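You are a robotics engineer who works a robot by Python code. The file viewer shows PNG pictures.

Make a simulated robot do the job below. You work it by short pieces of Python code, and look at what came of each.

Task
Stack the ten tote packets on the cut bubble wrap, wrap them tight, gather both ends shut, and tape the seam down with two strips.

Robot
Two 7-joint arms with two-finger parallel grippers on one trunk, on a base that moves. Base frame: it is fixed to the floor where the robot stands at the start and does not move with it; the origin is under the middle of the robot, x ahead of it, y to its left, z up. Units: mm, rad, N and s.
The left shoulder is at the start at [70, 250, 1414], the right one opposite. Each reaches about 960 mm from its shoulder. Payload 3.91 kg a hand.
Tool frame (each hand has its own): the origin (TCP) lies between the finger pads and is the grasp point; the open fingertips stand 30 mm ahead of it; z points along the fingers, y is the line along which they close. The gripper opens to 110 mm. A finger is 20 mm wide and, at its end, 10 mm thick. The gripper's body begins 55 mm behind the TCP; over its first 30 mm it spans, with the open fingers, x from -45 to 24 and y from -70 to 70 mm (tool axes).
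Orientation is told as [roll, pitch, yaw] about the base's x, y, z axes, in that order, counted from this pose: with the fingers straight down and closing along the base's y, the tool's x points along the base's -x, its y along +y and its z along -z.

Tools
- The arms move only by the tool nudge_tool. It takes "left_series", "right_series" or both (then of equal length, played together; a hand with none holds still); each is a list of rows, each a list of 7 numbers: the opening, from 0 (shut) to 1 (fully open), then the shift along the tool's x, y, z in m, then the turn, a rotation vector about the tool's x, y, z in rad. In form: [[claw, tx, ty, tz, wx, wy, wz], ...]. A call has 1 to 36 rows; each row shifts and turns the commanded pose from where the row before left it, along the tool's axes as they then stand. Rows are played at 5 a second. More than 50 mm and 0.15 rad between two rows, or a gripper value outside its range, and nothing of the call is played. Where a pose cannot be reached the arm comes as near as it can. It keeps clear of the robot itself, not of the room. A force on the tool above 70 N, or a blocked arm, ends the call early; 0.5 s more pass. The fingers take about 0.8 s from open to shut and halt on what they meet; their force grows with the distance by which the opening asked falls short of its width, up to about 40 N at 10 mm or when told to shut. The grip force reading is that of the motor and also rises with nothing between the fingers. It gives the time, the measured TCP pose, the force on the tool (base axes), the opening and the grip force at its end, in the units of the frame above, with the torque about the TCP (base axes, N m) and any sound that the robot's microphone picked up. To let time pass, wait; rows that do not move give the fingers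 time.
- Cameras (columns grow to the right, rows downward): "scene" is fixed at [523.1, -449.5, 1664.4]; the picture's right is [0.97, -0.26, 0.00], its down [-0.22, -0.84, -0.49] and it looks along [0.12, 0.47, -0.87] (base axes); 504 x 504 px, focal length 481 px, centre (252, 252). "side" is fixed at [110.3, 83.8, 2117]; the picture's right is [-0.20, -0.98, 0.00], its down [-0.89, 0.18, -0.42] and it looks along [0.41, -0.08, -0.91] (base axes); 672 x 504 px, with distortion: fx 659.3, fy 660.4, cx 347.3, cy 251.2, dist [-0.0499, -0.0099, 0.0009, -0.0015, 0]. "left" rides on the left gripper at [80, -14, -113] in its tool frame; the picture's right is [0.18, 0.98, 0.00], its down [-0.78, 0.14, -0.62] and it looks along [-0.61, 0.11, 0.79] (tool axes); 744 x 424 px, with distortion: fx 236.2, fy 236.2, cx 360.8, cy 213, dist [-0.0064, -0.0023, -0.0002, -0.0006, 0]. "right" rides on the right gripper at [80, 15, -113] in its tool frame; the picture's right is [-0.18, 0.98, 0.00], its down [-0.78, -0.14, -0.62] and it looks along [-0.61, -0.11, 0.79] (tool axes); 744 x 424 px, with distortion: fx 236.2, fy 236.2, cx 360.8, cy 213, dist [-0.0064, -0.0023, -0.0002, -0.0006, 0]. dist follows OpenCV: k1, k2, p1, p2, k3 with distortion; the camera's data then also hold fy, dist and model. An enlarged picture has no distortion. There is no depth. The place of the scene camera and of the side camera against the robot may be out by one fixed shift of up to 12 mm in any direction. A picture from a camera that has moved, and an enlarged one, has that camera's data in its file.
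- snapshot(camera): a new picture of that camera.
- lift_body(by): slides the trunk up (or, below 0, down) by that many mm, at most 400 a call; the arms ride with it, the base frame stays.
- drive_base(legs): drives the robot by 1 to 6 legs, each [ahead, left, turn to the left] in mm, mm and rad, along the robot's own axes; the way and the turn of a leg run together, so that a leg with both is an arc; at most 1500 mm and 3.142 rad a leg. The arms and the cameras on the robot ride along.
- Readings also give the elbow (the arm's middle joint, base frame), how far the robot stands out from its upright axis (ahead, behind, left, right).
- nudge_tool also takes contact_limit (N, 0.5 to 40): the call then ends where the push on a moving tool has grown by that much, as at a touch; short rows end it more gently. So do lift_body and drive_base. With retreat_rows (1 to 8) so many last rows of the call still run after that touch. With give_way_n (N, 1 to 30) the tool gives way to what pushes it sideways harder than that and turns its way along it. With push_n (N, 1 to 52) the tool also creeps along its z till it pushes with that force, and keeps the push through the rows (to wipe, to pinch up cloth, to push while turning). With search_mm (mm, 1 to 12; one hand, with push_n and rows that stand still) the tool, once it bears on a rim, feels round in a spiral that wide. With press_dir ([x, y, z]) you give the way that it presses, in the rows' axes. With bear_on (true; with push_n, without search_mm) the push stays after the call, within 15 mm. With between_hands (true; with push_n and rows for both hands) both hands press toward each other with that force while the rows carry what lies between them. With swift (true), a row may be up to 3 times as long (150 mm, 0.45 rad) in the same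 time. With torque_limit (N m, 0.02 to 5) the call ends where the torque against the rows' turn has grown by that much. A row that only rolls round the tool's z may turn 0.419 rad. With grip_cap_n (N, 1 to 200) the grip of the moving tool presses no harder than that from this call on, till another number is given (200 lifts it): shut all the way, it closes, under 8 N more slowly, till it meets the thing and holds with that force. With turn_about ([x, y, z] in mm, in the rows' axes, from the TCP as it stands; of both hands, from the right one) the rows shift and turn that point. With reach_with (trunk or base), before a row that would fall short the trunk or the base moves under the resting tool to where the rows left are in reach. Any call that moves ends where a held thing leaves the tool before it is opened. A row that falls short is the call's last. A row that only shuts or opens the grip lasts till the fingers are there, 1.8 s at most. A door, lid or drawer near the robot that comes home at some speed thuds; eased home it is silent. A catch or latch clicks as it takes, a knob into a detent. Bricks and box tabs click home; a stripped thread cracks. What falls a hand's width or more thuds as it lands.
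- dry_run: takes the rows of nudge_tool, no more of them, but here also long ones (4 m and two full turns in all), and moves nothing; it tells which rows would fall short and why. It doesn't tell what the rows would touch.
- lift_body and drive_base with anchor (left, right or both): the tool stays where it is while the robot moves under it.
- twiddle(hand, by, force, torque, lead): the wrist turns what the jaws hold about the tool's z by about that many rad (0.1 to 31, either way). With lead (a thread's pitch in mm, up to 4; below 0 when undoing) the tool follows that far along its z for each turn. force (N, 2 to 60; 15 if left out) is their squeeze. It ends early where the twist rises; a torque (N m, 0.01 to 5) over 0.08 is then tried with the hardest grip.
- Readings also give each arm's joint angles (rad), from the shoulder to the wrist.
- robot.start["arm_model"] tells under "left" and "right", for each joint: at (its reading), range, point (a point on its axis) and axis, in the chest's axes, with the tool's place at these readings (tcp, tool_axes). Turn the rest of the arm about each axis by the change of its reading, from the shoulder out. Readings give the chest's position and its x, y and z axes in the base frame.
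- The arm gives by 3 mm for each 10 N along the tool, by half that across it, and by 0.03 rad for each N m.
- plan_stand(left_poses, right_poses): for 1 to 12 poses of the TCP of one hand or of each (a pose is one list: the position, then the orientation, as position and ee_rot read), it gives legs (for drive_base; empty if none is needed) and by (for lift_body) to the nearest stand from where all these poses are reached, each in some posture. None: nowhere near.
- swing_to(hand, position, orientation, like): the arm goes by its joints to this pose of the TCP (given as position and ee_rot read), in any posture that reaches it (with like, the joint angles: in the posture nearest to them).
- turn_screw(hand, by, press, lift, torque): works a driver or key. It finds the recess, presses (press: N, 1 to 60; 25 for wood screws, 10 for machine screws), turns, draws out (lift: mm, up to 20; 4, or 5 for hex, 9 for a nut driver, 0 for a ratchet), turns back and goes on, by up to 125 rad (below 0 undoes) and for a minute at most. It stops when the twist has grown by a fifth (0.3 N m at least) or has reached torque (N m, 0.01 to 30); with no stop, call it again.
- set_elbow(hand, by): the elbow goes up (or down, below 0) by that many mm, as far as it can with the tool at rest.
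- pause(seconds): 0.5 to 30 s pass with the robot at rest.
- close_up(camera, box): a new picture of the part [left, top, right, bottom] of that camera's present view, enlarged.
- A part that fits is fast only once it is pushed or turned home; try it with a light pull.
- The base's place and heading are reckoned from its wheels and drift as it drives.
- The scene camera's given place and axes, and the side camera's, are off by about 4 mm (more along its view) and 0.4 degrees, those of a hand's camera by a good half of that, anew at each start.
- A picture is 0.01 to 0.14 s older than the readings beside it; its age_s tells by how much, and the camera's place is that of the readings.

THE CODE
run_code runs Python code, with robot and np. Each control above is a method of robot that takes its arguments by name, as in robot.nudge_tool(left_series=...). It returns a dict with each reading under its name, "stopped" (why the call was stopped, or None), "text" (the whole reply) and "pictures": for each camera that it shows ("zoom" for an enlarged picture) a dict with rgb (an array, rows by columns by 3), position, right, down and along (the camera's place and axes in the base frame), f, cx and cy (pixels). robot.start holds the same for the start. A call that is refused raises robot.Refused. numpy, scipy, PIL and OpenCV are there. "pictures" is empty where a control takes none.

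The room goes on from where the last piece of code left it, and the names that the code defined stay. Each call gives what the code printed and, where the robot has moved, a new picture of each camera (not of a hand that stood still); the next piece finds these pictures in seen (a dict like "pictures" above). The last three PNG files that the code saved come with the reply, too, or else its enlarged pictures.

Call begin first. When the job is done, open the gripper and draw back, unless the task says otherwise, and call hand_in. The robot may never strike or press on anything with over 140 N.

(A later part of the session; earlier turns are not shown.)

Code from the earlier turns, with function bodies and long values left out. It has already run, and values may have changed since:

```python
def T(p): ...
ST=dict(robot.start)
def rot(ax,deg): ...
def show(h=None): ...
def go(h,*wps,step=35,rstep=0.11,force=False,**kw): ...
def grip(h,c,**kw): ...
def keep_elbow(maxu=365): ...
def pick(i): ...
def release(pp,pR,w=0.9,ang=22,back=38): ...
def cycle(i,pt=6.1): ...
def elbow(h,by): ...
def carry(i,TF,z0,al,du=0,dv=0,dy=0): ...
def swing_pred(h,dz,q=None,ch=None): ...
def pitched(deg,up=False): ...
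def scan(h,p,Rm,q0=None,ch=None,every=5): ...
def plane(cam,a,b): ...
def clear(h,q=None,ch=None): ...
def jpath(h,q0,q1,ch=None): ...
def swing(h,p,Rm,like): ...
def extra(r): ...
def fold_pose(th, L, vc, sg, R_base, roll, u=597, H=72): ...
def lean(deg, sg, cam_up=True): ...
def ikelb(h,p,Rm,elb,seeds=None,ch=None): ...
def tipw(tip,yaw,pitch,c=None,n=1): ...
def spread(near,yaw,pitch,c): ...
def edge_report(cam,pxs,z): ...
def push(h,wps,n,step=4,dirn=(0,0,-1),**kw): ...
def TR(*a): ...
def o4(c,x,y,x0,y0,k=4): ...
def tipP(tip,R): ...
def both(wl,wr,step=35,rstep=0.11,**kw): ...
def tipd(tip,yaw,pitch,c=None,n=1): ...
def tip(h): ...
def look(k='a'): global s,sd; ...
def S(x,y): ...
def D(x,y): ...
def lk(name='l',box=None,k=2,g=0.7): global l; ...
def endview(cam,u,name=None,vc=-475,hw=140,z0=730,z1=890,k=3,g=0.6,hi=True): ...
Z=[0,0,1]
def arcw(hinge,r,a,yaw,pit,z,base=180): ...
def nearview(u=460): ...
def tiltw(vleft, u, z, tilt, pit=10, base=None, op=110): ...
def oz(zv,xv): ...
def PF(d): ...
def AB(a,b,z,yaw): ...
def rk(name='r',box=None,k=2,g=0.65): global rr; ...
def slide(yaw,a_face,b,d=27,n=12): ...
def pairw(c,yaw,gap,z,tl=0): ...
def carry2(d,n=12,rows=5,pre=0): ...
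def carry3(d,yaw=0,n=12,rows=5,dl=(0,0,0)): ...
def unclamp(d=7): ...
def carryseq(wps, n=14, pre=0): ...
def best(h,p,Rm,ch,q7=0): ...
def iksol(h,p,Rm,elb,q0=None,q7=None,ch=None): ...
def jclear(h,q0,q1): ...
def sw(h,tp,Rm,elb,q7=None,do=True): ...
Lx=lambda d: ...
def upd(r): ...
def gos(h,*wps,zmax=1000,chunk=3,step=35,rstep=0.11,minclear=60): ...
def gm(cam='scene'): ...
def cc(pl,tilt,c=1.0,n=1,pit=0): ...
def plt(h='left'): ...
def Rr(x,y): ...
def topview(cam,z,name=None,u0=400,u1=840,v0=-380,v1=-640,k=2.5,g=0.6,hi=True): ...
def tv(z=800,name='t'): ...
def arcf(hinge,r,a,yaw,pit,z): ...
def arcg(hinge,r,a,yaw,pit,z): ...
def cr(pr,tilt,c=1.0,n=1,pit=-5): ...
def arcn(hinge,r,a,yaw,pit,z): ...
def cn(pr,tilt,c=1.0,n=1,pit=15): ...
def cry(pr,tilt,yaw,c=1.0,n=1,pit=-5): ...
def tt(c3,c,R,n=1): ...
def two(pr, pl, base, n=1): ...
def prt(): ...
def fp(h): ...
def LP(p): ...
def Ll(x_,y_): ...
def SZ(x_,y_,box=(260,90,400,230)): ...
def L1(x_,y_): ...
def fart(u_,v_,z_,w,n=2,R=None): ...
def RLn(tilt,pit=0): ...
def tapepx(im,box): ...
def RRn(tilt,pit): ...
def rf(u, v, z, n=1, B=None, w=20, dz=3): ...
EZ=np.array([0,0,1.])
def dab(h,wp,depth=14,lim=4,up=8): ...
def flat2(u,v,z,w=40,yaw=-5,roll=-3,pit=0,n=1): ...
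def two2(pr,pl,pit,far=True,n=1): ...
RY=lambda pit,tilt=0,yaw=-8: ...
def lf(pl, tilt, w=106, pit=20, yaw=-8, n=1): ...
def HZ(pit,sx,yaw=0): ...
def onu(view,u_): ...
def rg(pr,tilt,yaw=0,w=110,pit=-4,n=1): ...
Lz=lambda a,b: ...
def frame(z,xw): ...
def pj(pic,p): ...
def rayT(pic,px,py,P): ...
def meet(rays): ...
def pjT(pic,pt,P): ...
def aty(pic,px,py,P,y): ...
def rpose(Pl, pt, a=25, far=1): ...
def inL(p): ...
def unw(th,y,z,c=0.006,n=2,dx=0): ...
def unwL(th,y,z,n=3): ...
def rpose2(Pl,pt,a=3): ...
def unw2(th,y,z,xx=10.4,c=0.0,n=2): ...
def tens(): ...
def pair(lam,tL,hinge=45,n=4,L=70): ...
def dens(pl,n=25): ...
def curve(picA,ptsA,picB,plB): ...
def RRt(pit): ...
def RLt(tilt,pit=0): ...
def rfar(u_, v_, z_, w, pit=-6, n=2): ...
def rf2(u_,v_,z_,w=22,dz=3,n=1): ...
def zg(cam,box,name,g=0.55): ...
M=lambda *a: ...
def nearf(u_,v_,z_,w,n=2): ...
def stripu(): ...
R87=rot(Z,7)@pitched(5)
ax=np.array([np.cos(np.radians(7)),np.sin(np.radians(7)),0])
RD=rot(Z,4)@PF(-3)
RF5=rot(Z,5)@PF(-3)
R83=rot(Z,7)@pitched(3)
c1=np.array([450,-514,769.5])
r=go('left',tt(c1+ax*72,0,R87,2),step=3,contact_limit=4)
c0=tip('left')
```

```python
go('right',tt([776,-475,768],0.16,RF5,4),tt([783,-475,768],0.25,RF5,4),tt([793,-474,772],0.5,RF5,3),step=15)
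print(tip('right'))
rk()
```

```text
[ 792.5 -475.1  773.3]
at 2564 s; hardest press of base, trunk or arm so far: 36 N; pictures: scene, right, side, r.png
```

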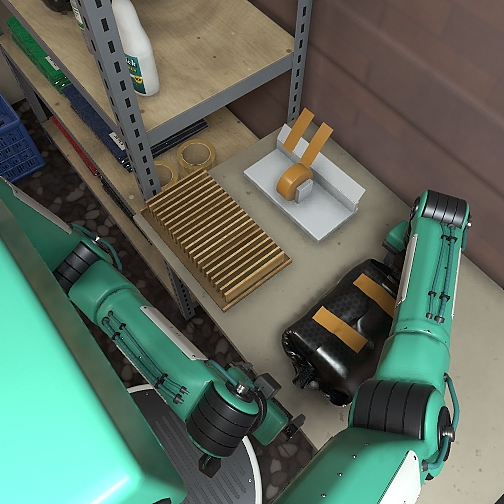

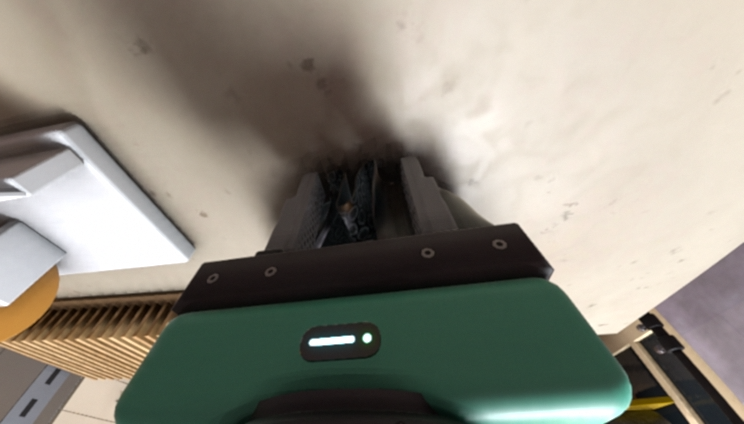

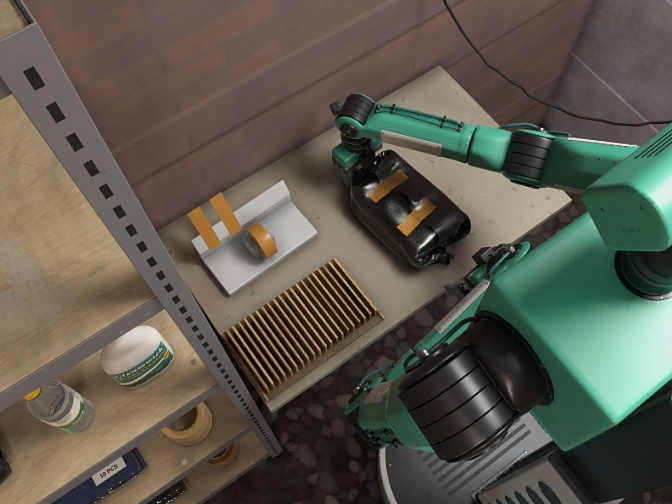

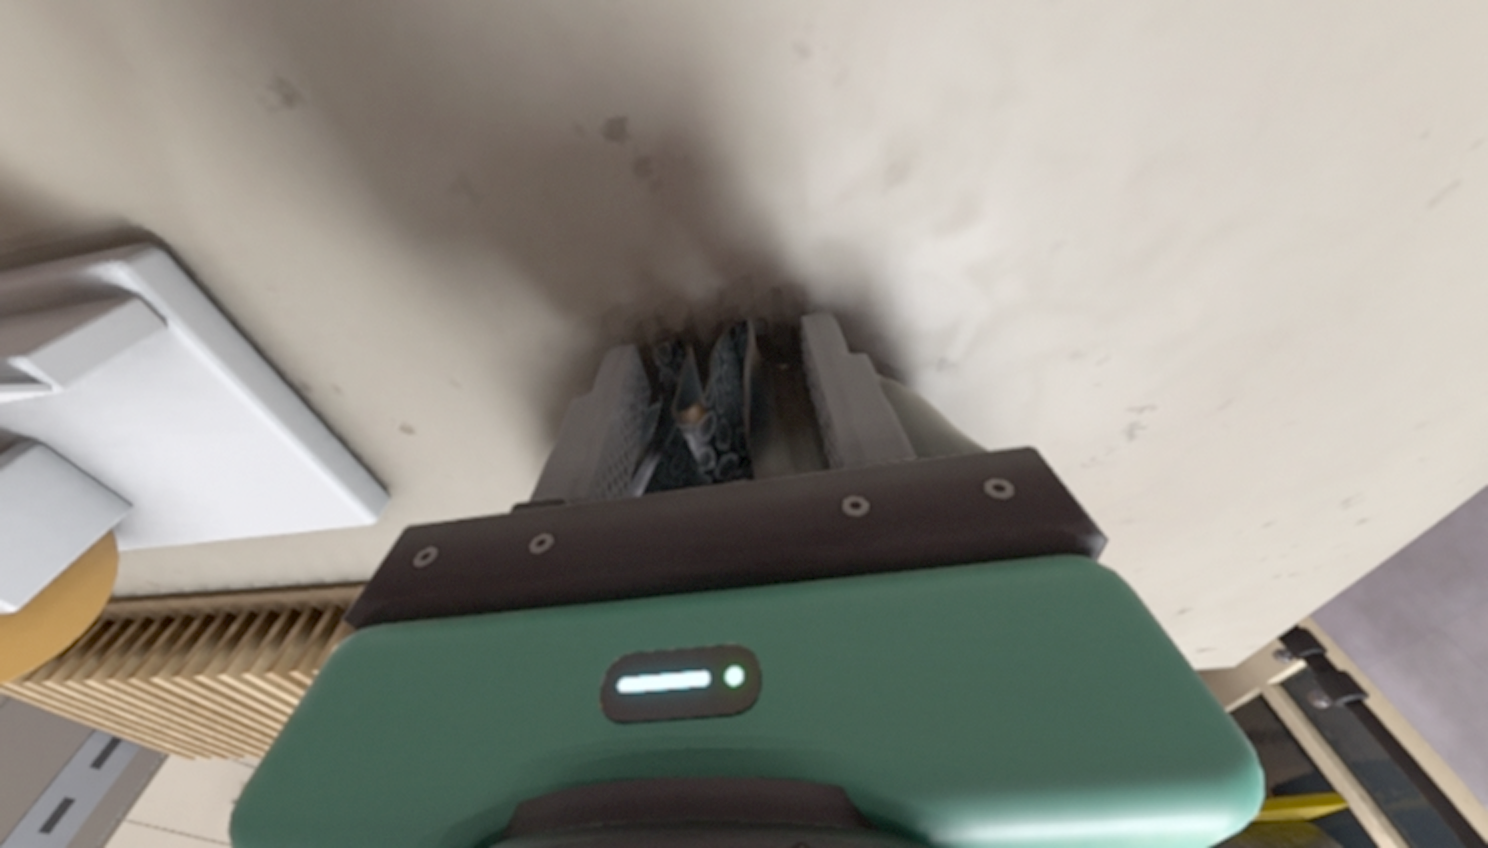

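```python
go('right',tt([794,-474,776],0.75,RF5,3),step=15)
gos('right',tt([794,-474,880],0.75,RF5),zmax=1030)
print(tip('right'))
rk()
look('a')
```

```text
[ 792.8 -474.7  881.4]
at 2566 s; hardest press of base, trunk or arm so far: 36 N; pictures: scene, right, side, r.png, a.png
```

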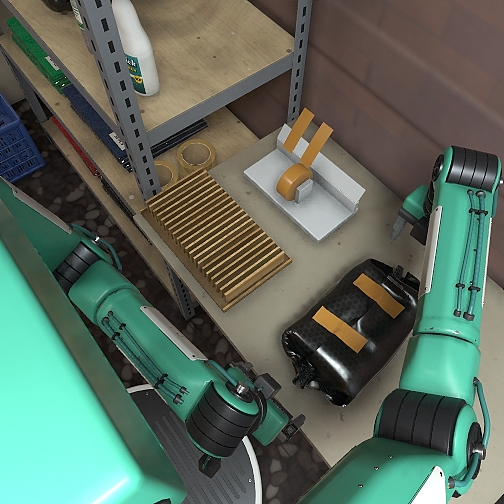

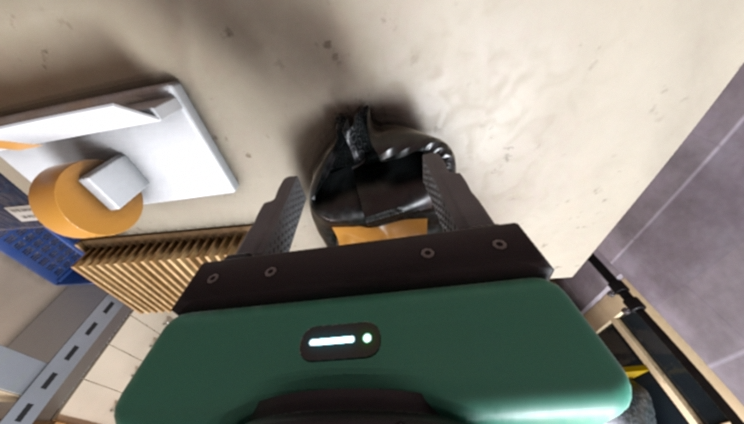

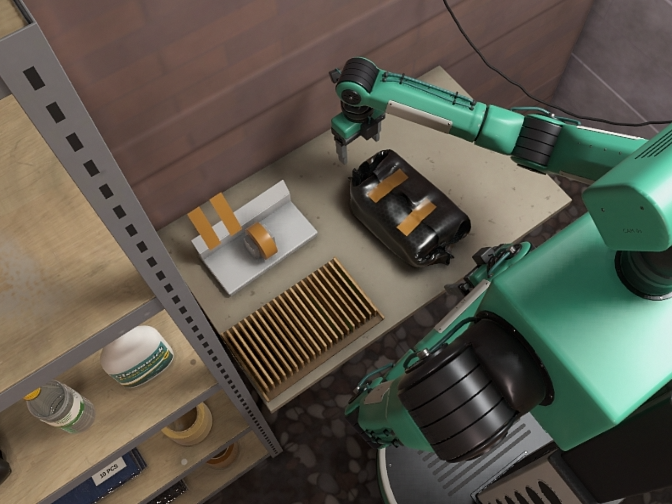

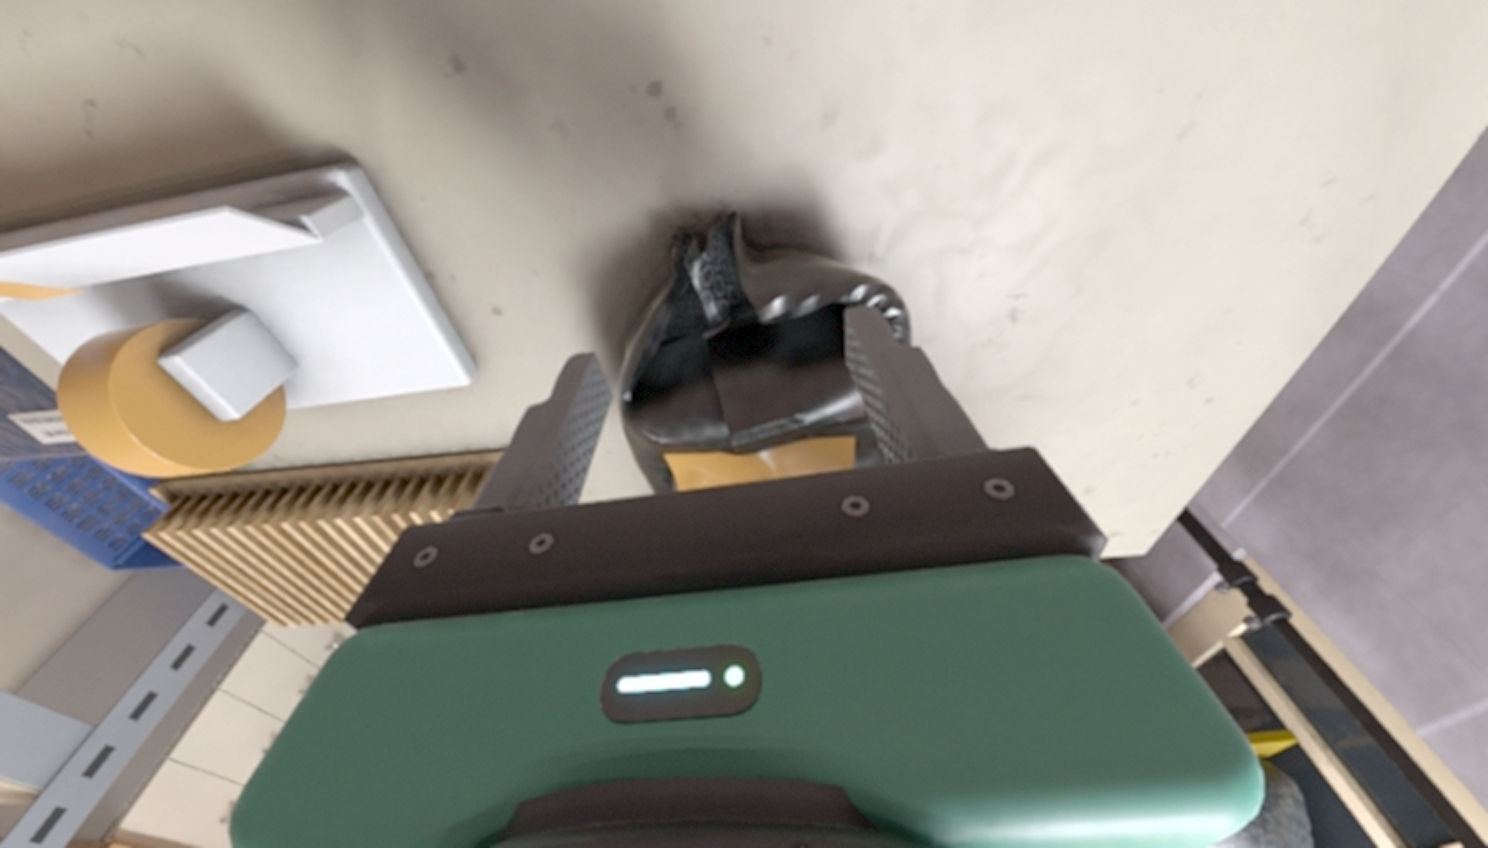

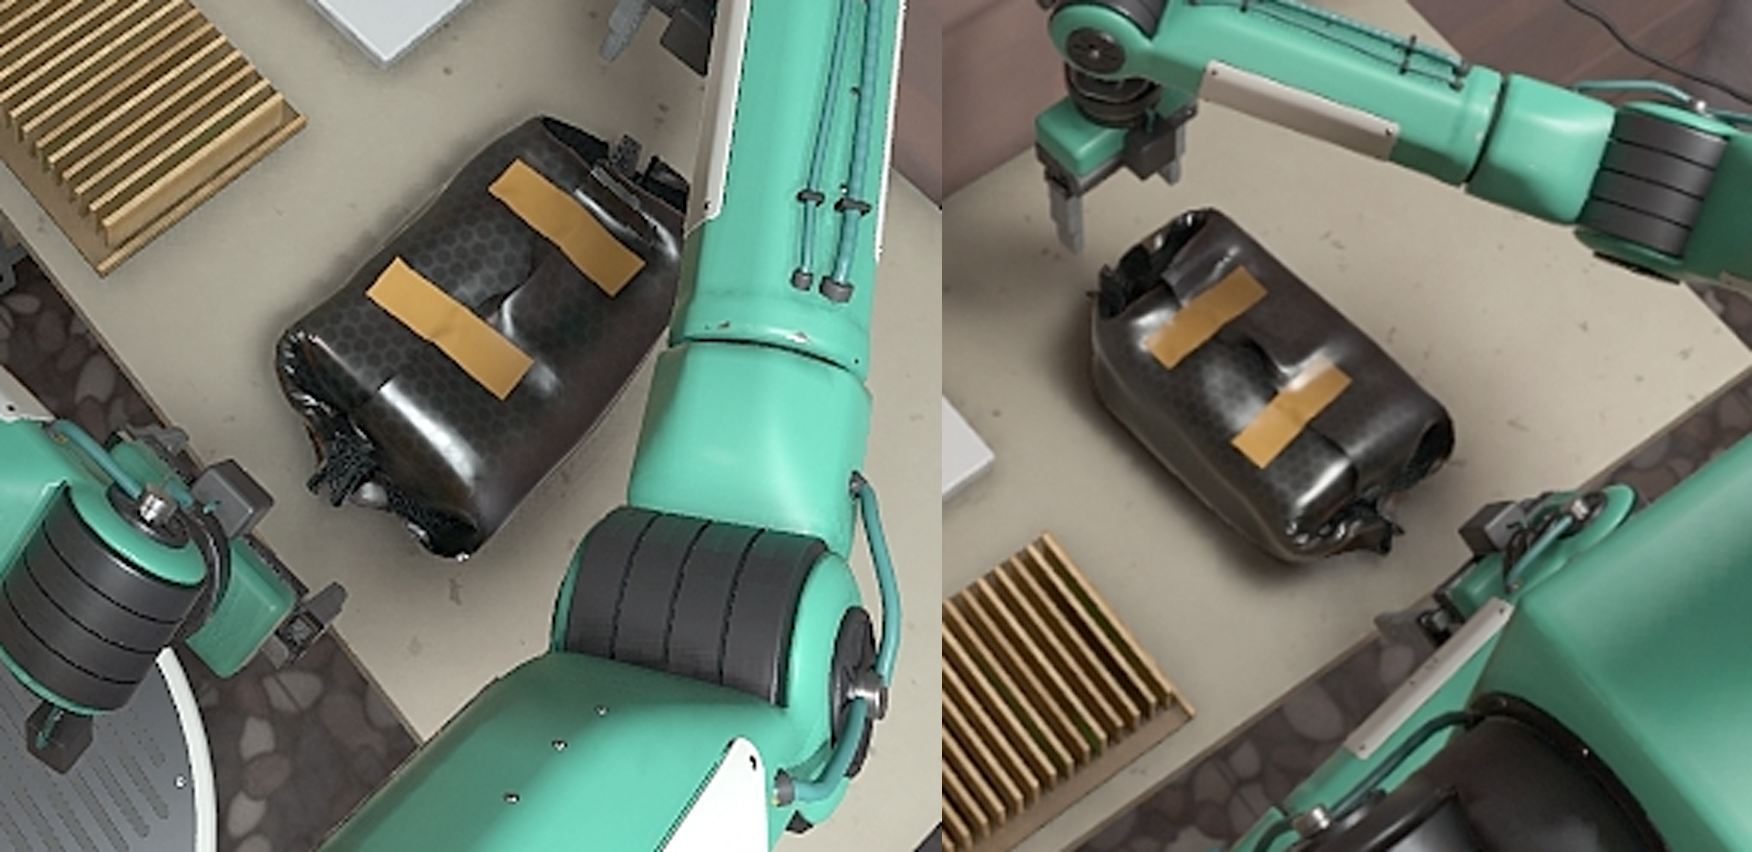

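```python
robot.pause(seconds=4)
zg('right',[290,80,480,260],'z1.png',0.6)
zg('side',[335,135,485,285],'z2.png',0.7)
zg('scene',[270,245,430,415],'z3.png',0.7)
```

```text
at 2570 s; hardest press of base, trunk or arm so far: 36 N; pictures: scene, side, z1.png, z2.png, z3.png
```

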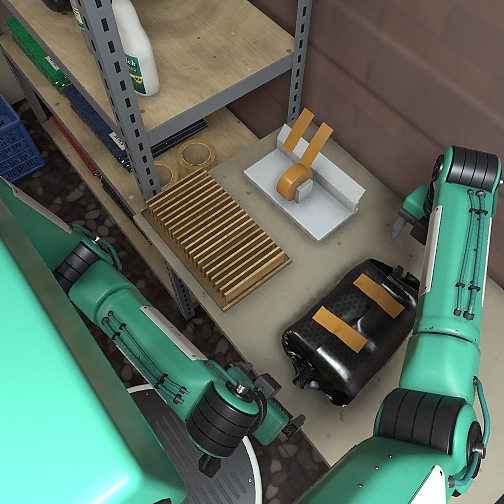

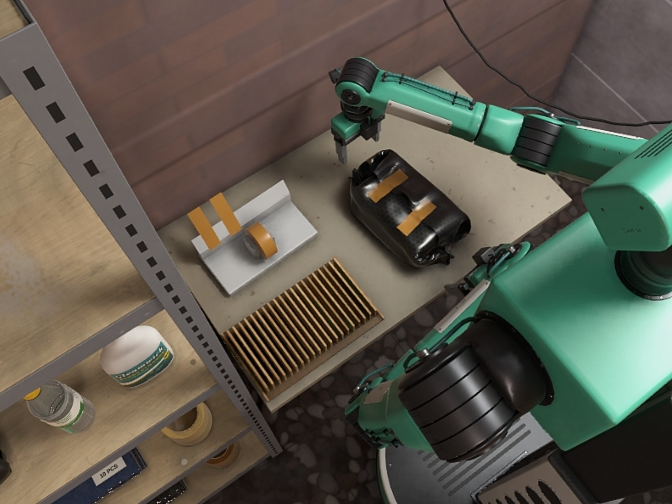

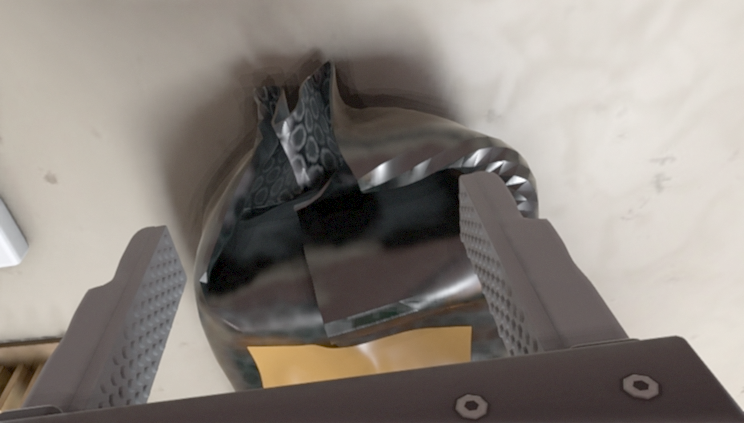

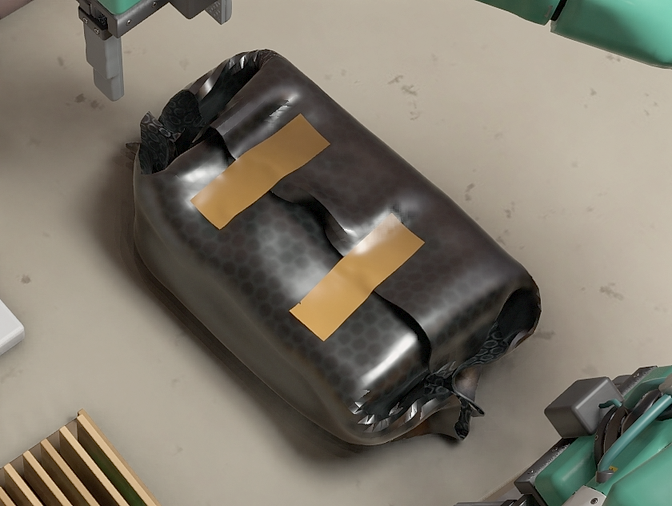

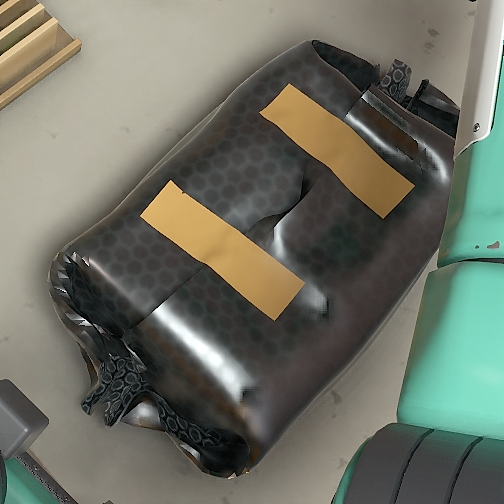

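```python
def _cu(cam,box):
    return robot.close_up(camera=cam,box=box)['pictures']['zoom']
_pa=_cu('right',[290,80,480,260]); _pb=_cu('side',[335,135,485,285]); _pc=_cu('scene',[270,245,430,415])
def _ray(p,c,r):
    d=np.array(p['along'])+np.array(p['right'])*(c-p['cx'])/p['f']+np.array(p['down'])*(r-p['cy'])/p['f']
    return np.array(p['position'],float),d/np.linalg.norm(d)
def _tri(*rays):
    A=np.zeros((3,3));b=np.zeros(3)
    for o,d in rays:
        M=np.eye(3)-np.outer(d,d);A+=M;b+=M@o
    X=np.linalg.solve(A,b)
    return np.round(T(X),1),[round(float(np.linalg.norm(np.cross(X-o,d))),1) for o,d in rays]
print([p['rgb'].shape for p in (_pa,_pb,_pc)])
print('kink',_tri(_ray(_pa,325,328),_ray(_pb,213,129),_ray(_pc,363,93)))
print('strip2 far-left',_tri(_ray(_pa,249,347),_ray(_pb,191,202),_ray(_pc,289,84)))
print('strip2 far-right',_tri(_ray(_pa,471,326),_ray(_pb,303,114),_ray(_pc,414,186)))
print('strip2 near-left',_tri(_ray(_pb,220,229),_ray(_pc,260,114)))
print('strip2 near-right',_tri(_ray(_pb,329,143),_ray(_pc,384,218)))
print('strip1 far-left',_tri(_ray(_pb,290,311),_ray(_pc,169,180)))
print('strip1 near-left',_tri(_ray(_pb,324,340),_ray(_pc,140,216)))
print('strip1 far-right',_tri(_ray(_pb,395,217),_ray(_pc,305,284)))
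print('strip1 near-right',_tri(_ray(_pb,424,242),_ray(_pc,276,321)))
print('wave',_tri(_ray(_pb,318,200),_ray(_pc,303,200)))
```

```text
[(423, 744, 3), (506, 672, 3), (504, 504, 3)]
kink (array([ 735.1, -473.3,  859.7]), [0.9, 3.4, 3.6])
strip2 far-left (array([ 709.9, -436.2,  841.2]), [1.5, 5.9, 6.0])
strip2 far-right (array([ 717.6, -534.6,  846.5]), [0.8, 5.0, 5.4])
strip2 near-left (array([ 684.2, -439.2,  835.4]), [4.8, 4.8])
strip2 near-right (array([ 693.3, -537.9,  836.7]), [4.4, 4.4])
strip1 far-left (array([ 606.3, -437.2,  840.8]), [4.2, 4.2])
strip1 near-left (array([ 577.4, -443. ,  838.3]), [3.9, 3.9])
strip1 far-right (array([ 623.1, -537.3,  838.8]), [5.4, 5.4])
strip1 near-right (array([ 596.7, -542.2,  834.9]), [3.7, 3.7])
wave (array([ 658.1, -499.9,  847.9]), [4.3, 4.3])
at 2570 s; hardest press of base, trunk or arm so far: 36 N; pictures: 3242_zoom.png, 3243_zoom.png, 3244_zoom.png
```

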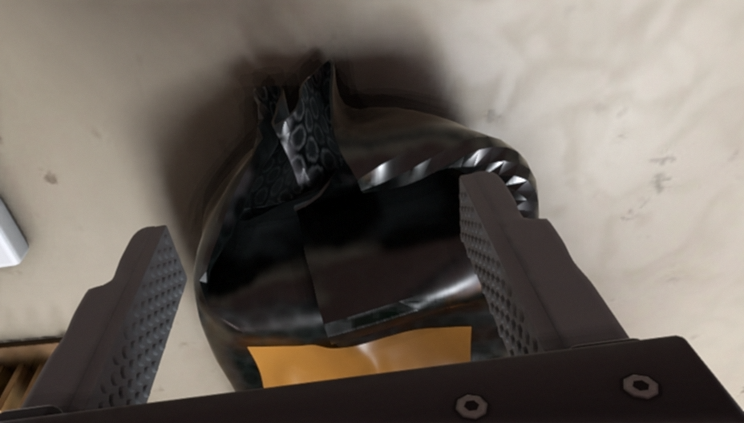

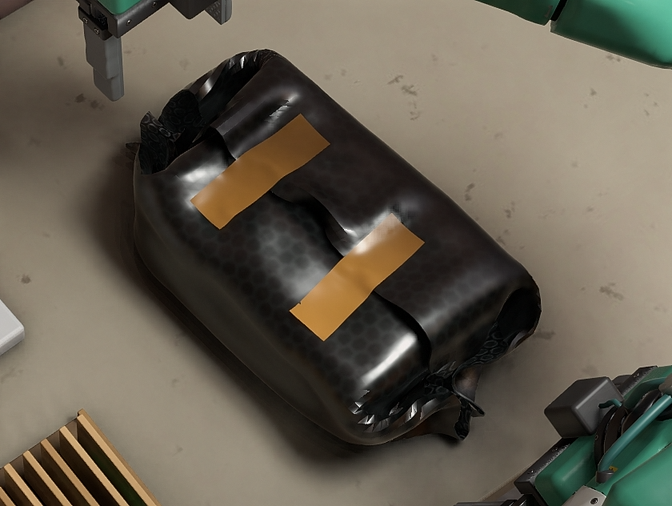

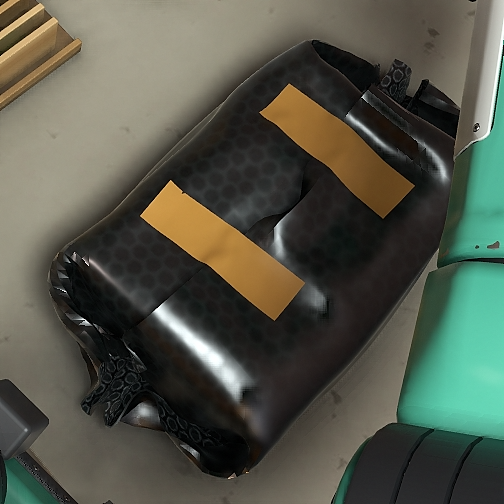

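```python
_c=8/110
gos('right',tt([790,-476,890],_c,RD),tt([710,-480,885],_c,RD),zmax=1030)
print(tip('right'))
_r=go('right',tt([708,-480,848],_c,RD),step=10,contact_limit=2.5)
print(tip('right'),ST.get('stopped'))
look('a')
```

```text
[ 711.1 -482.1  884.9]
[ 707.1 -481.2  847.5] None
at 2574 s; hardest press of base, trunk or arm so far: 36 N; pictures: scene, right, side, a.png
```

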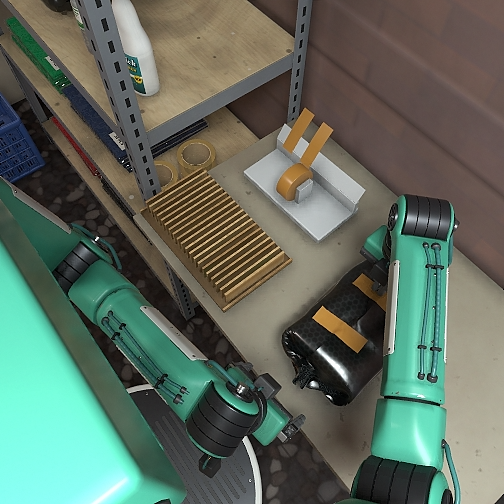

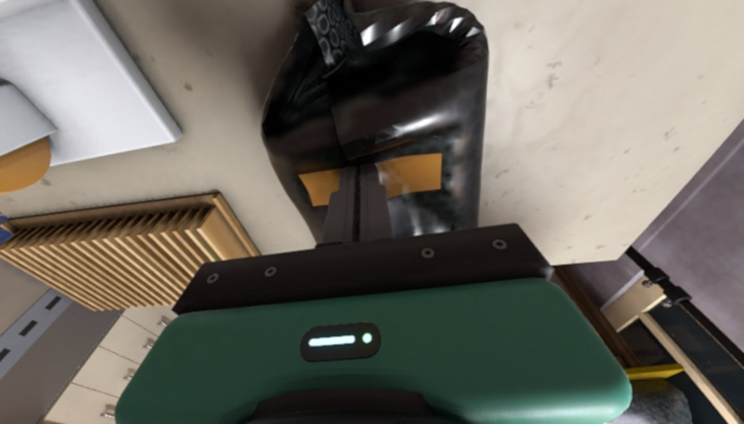

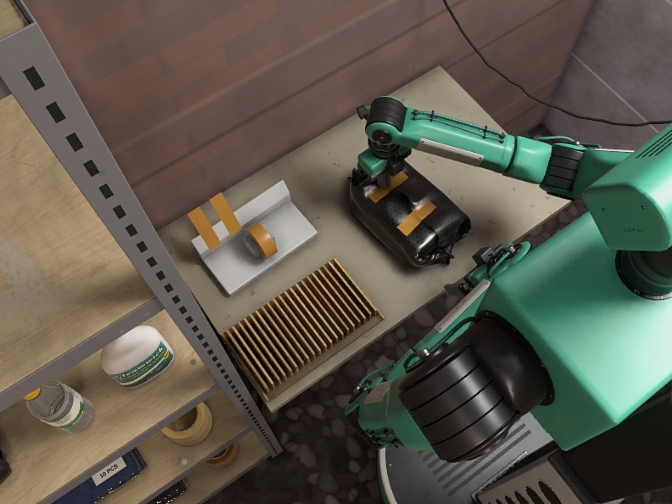

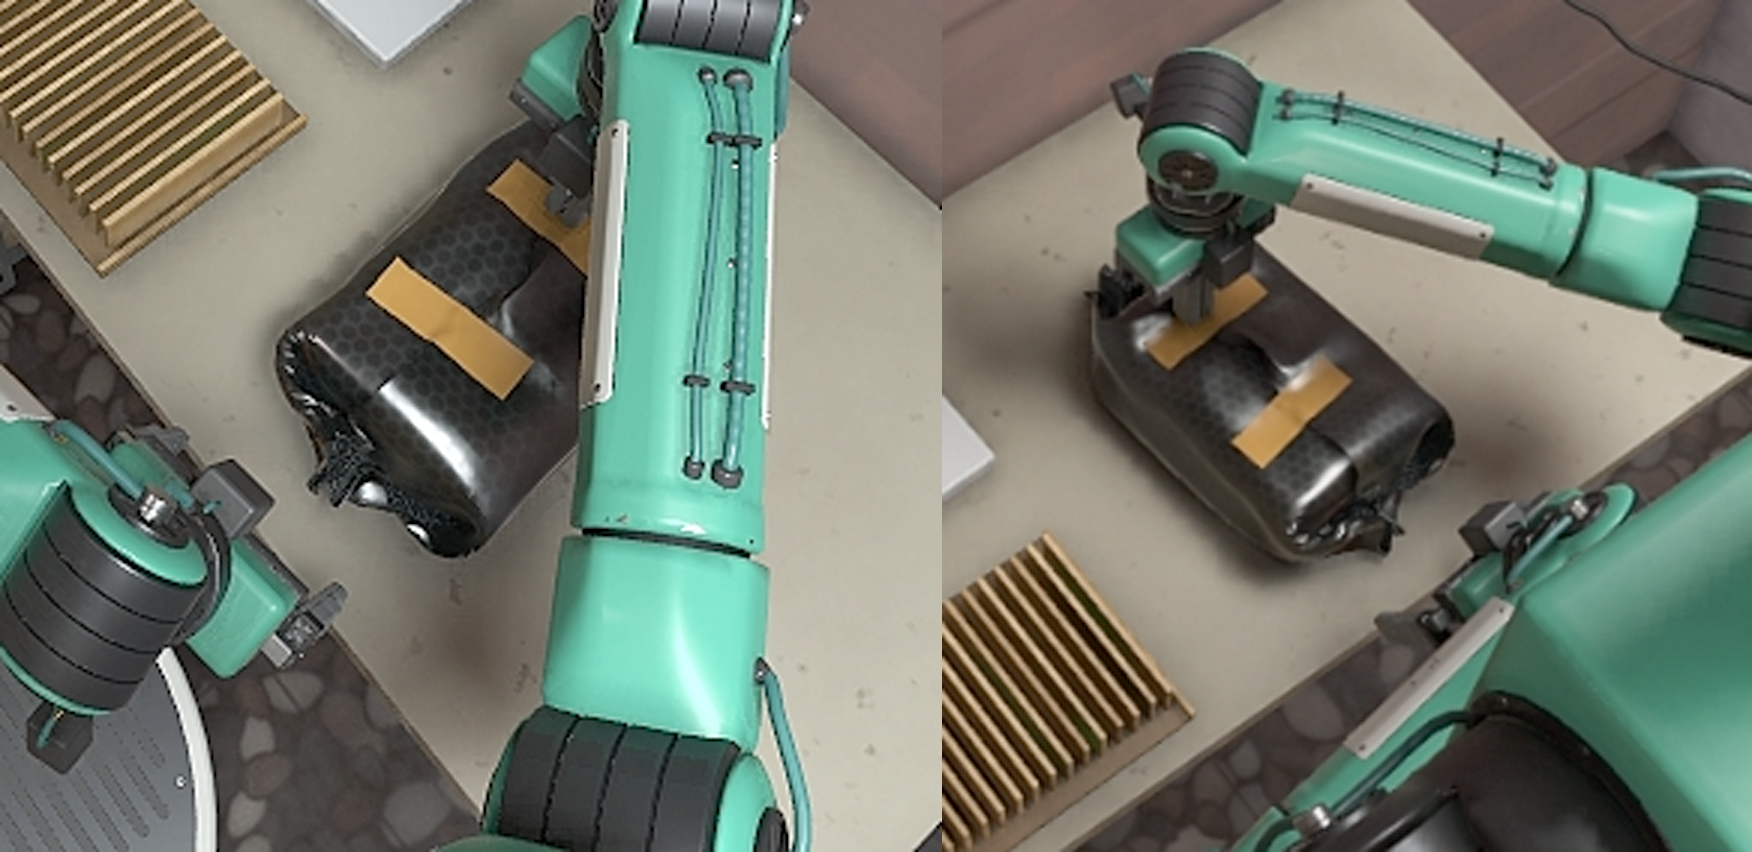

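```python
_r=go('right',tt([745,-477,846],_c,RD),tt([760,-475,839],_c,RD),step=5)
print(tip('right'),ST.get('stopped'),ST.get('right_force'))
rk()
```

```text
[ 760.4 -472.9  839.3] None [-0.7, -0.3, 0.3]
at 2577 s; hardest press of base, trunk or arm so far: 36 N; pictures: scene, right, side, r.png
```

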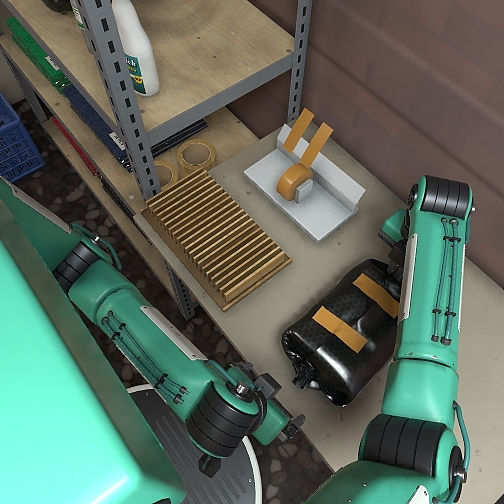

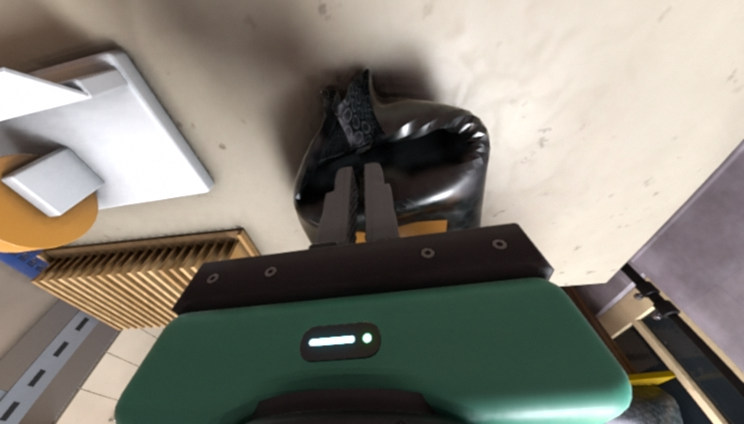

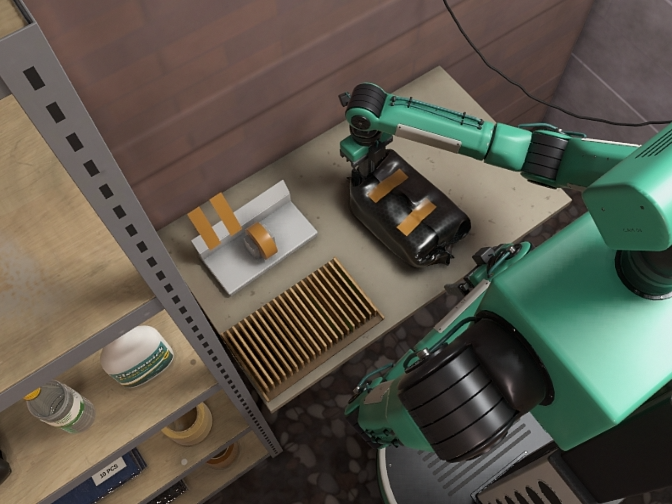

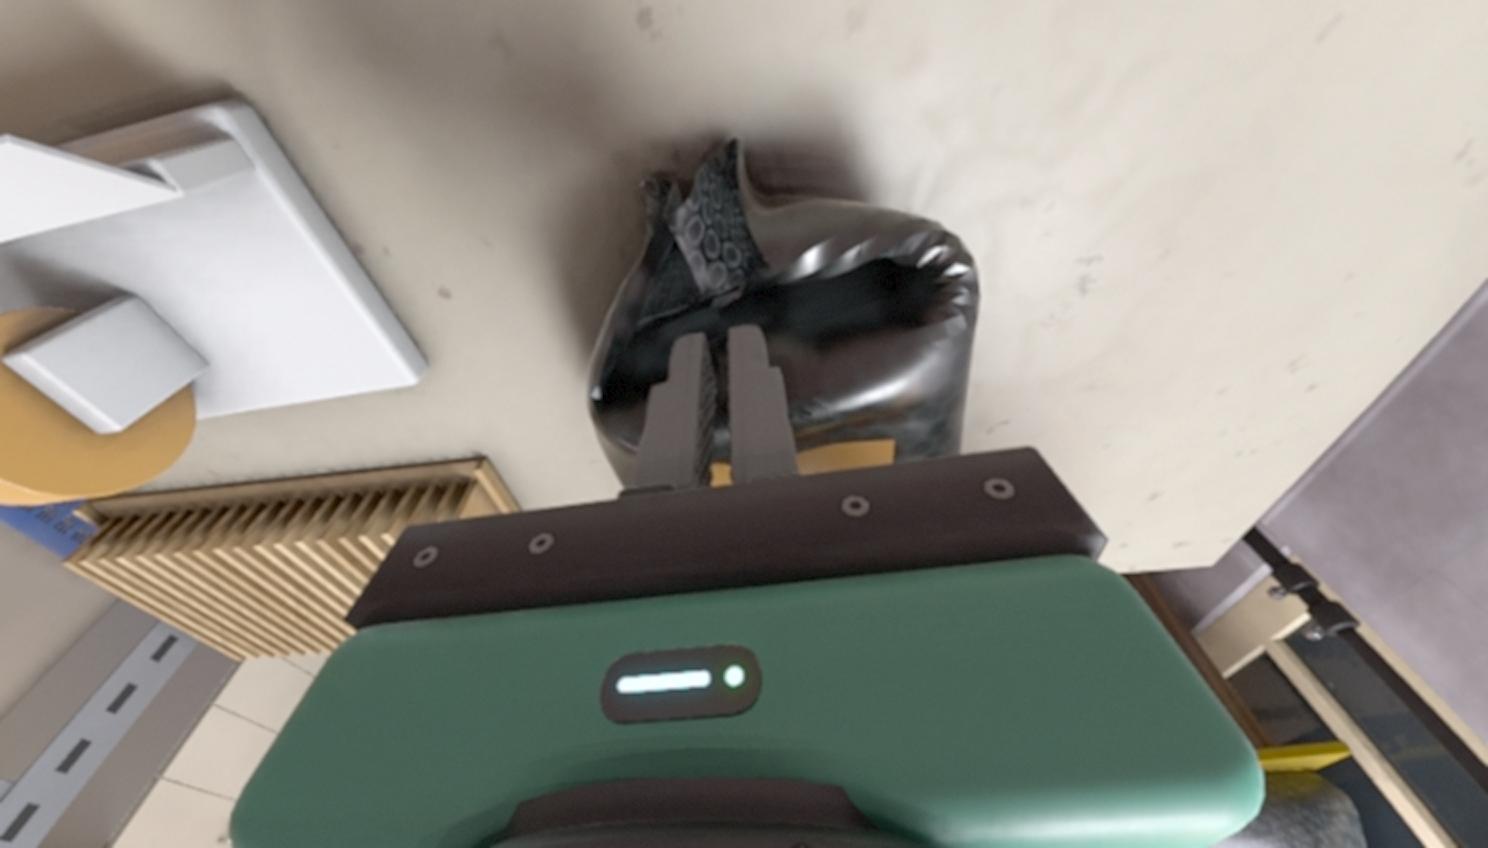

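```python
_r=go('right',tt([766,-474,824],_c,RD),step=5)
print(tip('right'),ST.get('stopped'),ST.get('right_force'))
go('right',tt([775,-474,835],_c,RD),tt([785,-474,860],_c,RD),step=10)
gos('right',tt([794,-474,885],0.75,RF5),zmax=1030)
robot.pause(seconds=2)
zg('right',[290,80,480,260],'z1.png',0.6)
zg('side',[335,135,485,285],'z2.png',0.7)
zg('scene',[270,245,430,415],'z3.png',0.7)
```

```text
[ 767.1 -472.6  824.9] None [-0.2, -0.3, -0.5]
at 2582 s; hardest press of base, trunk or arm so far: 36 N; pictures: scene, right, side, z1.png, z2.png, z3.png
```

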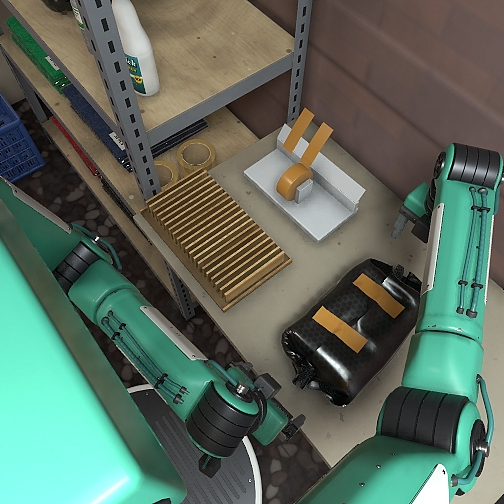

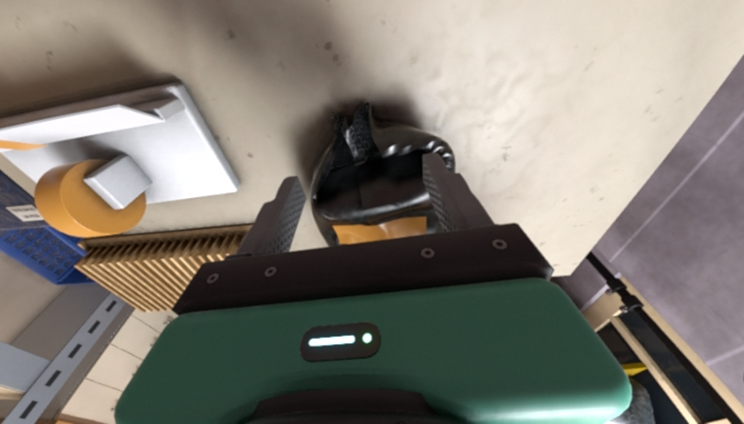

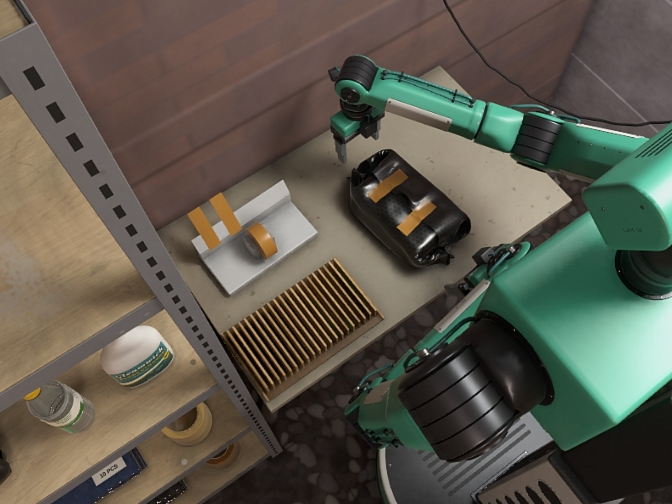

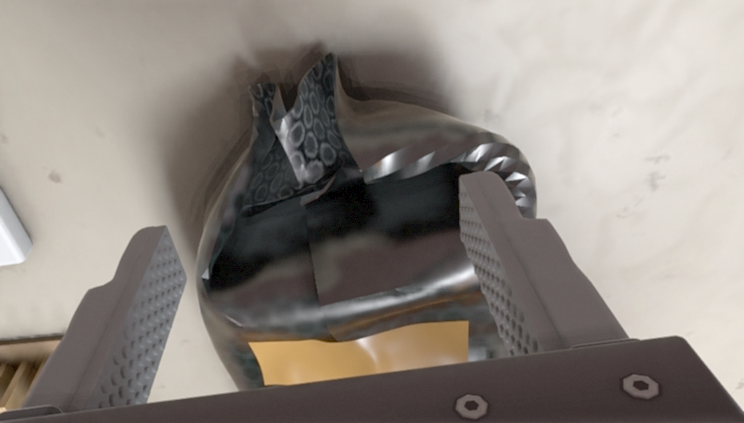

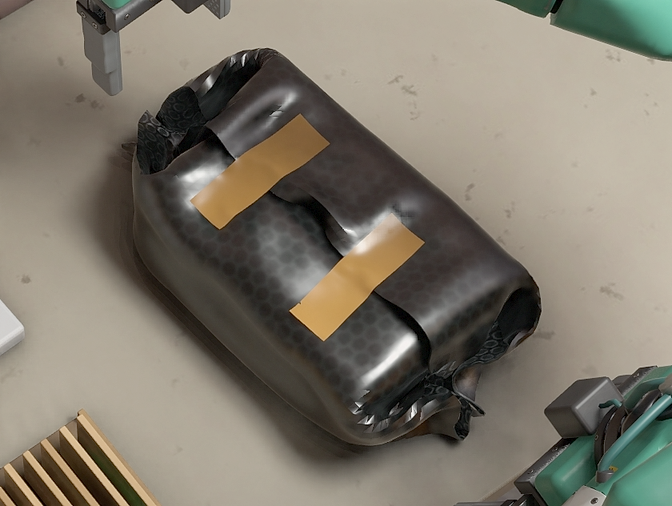

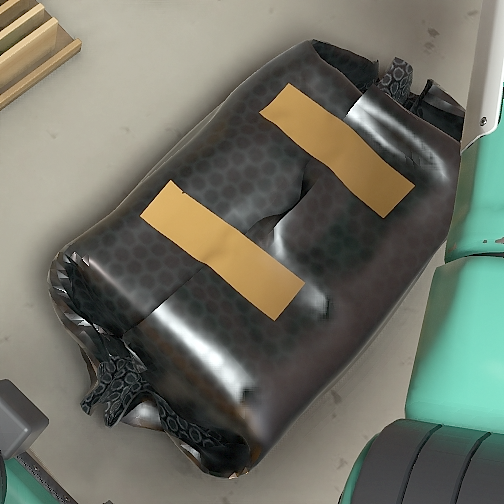

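```python
gos('right',tt([785,-520,915],1.0,RF5),tt([760,-650,930],1.0,RF5),zmax=1040)
print(tip('right'),tip('left'),T(ST['left_elbow']),T(ST['right_elbow']))
robot.pause(seconds=15)
lk()
zg('side',[335,135,485,285],'z2.png',0.7)
zg('scene',[270,245,440,415],'z3.png',0.7)
```

```text
[ 760.2 -649.4  929.7] [ 439.4 -505.   829.1] [ 288.1 -158.5  947.9] [ 440.2 -788.7 1042.8]
at 2600 s; hardest press of base, trunk or arm so far: 36 N; pictures: scene, right, side, l.png, z2.png, z3.png
```

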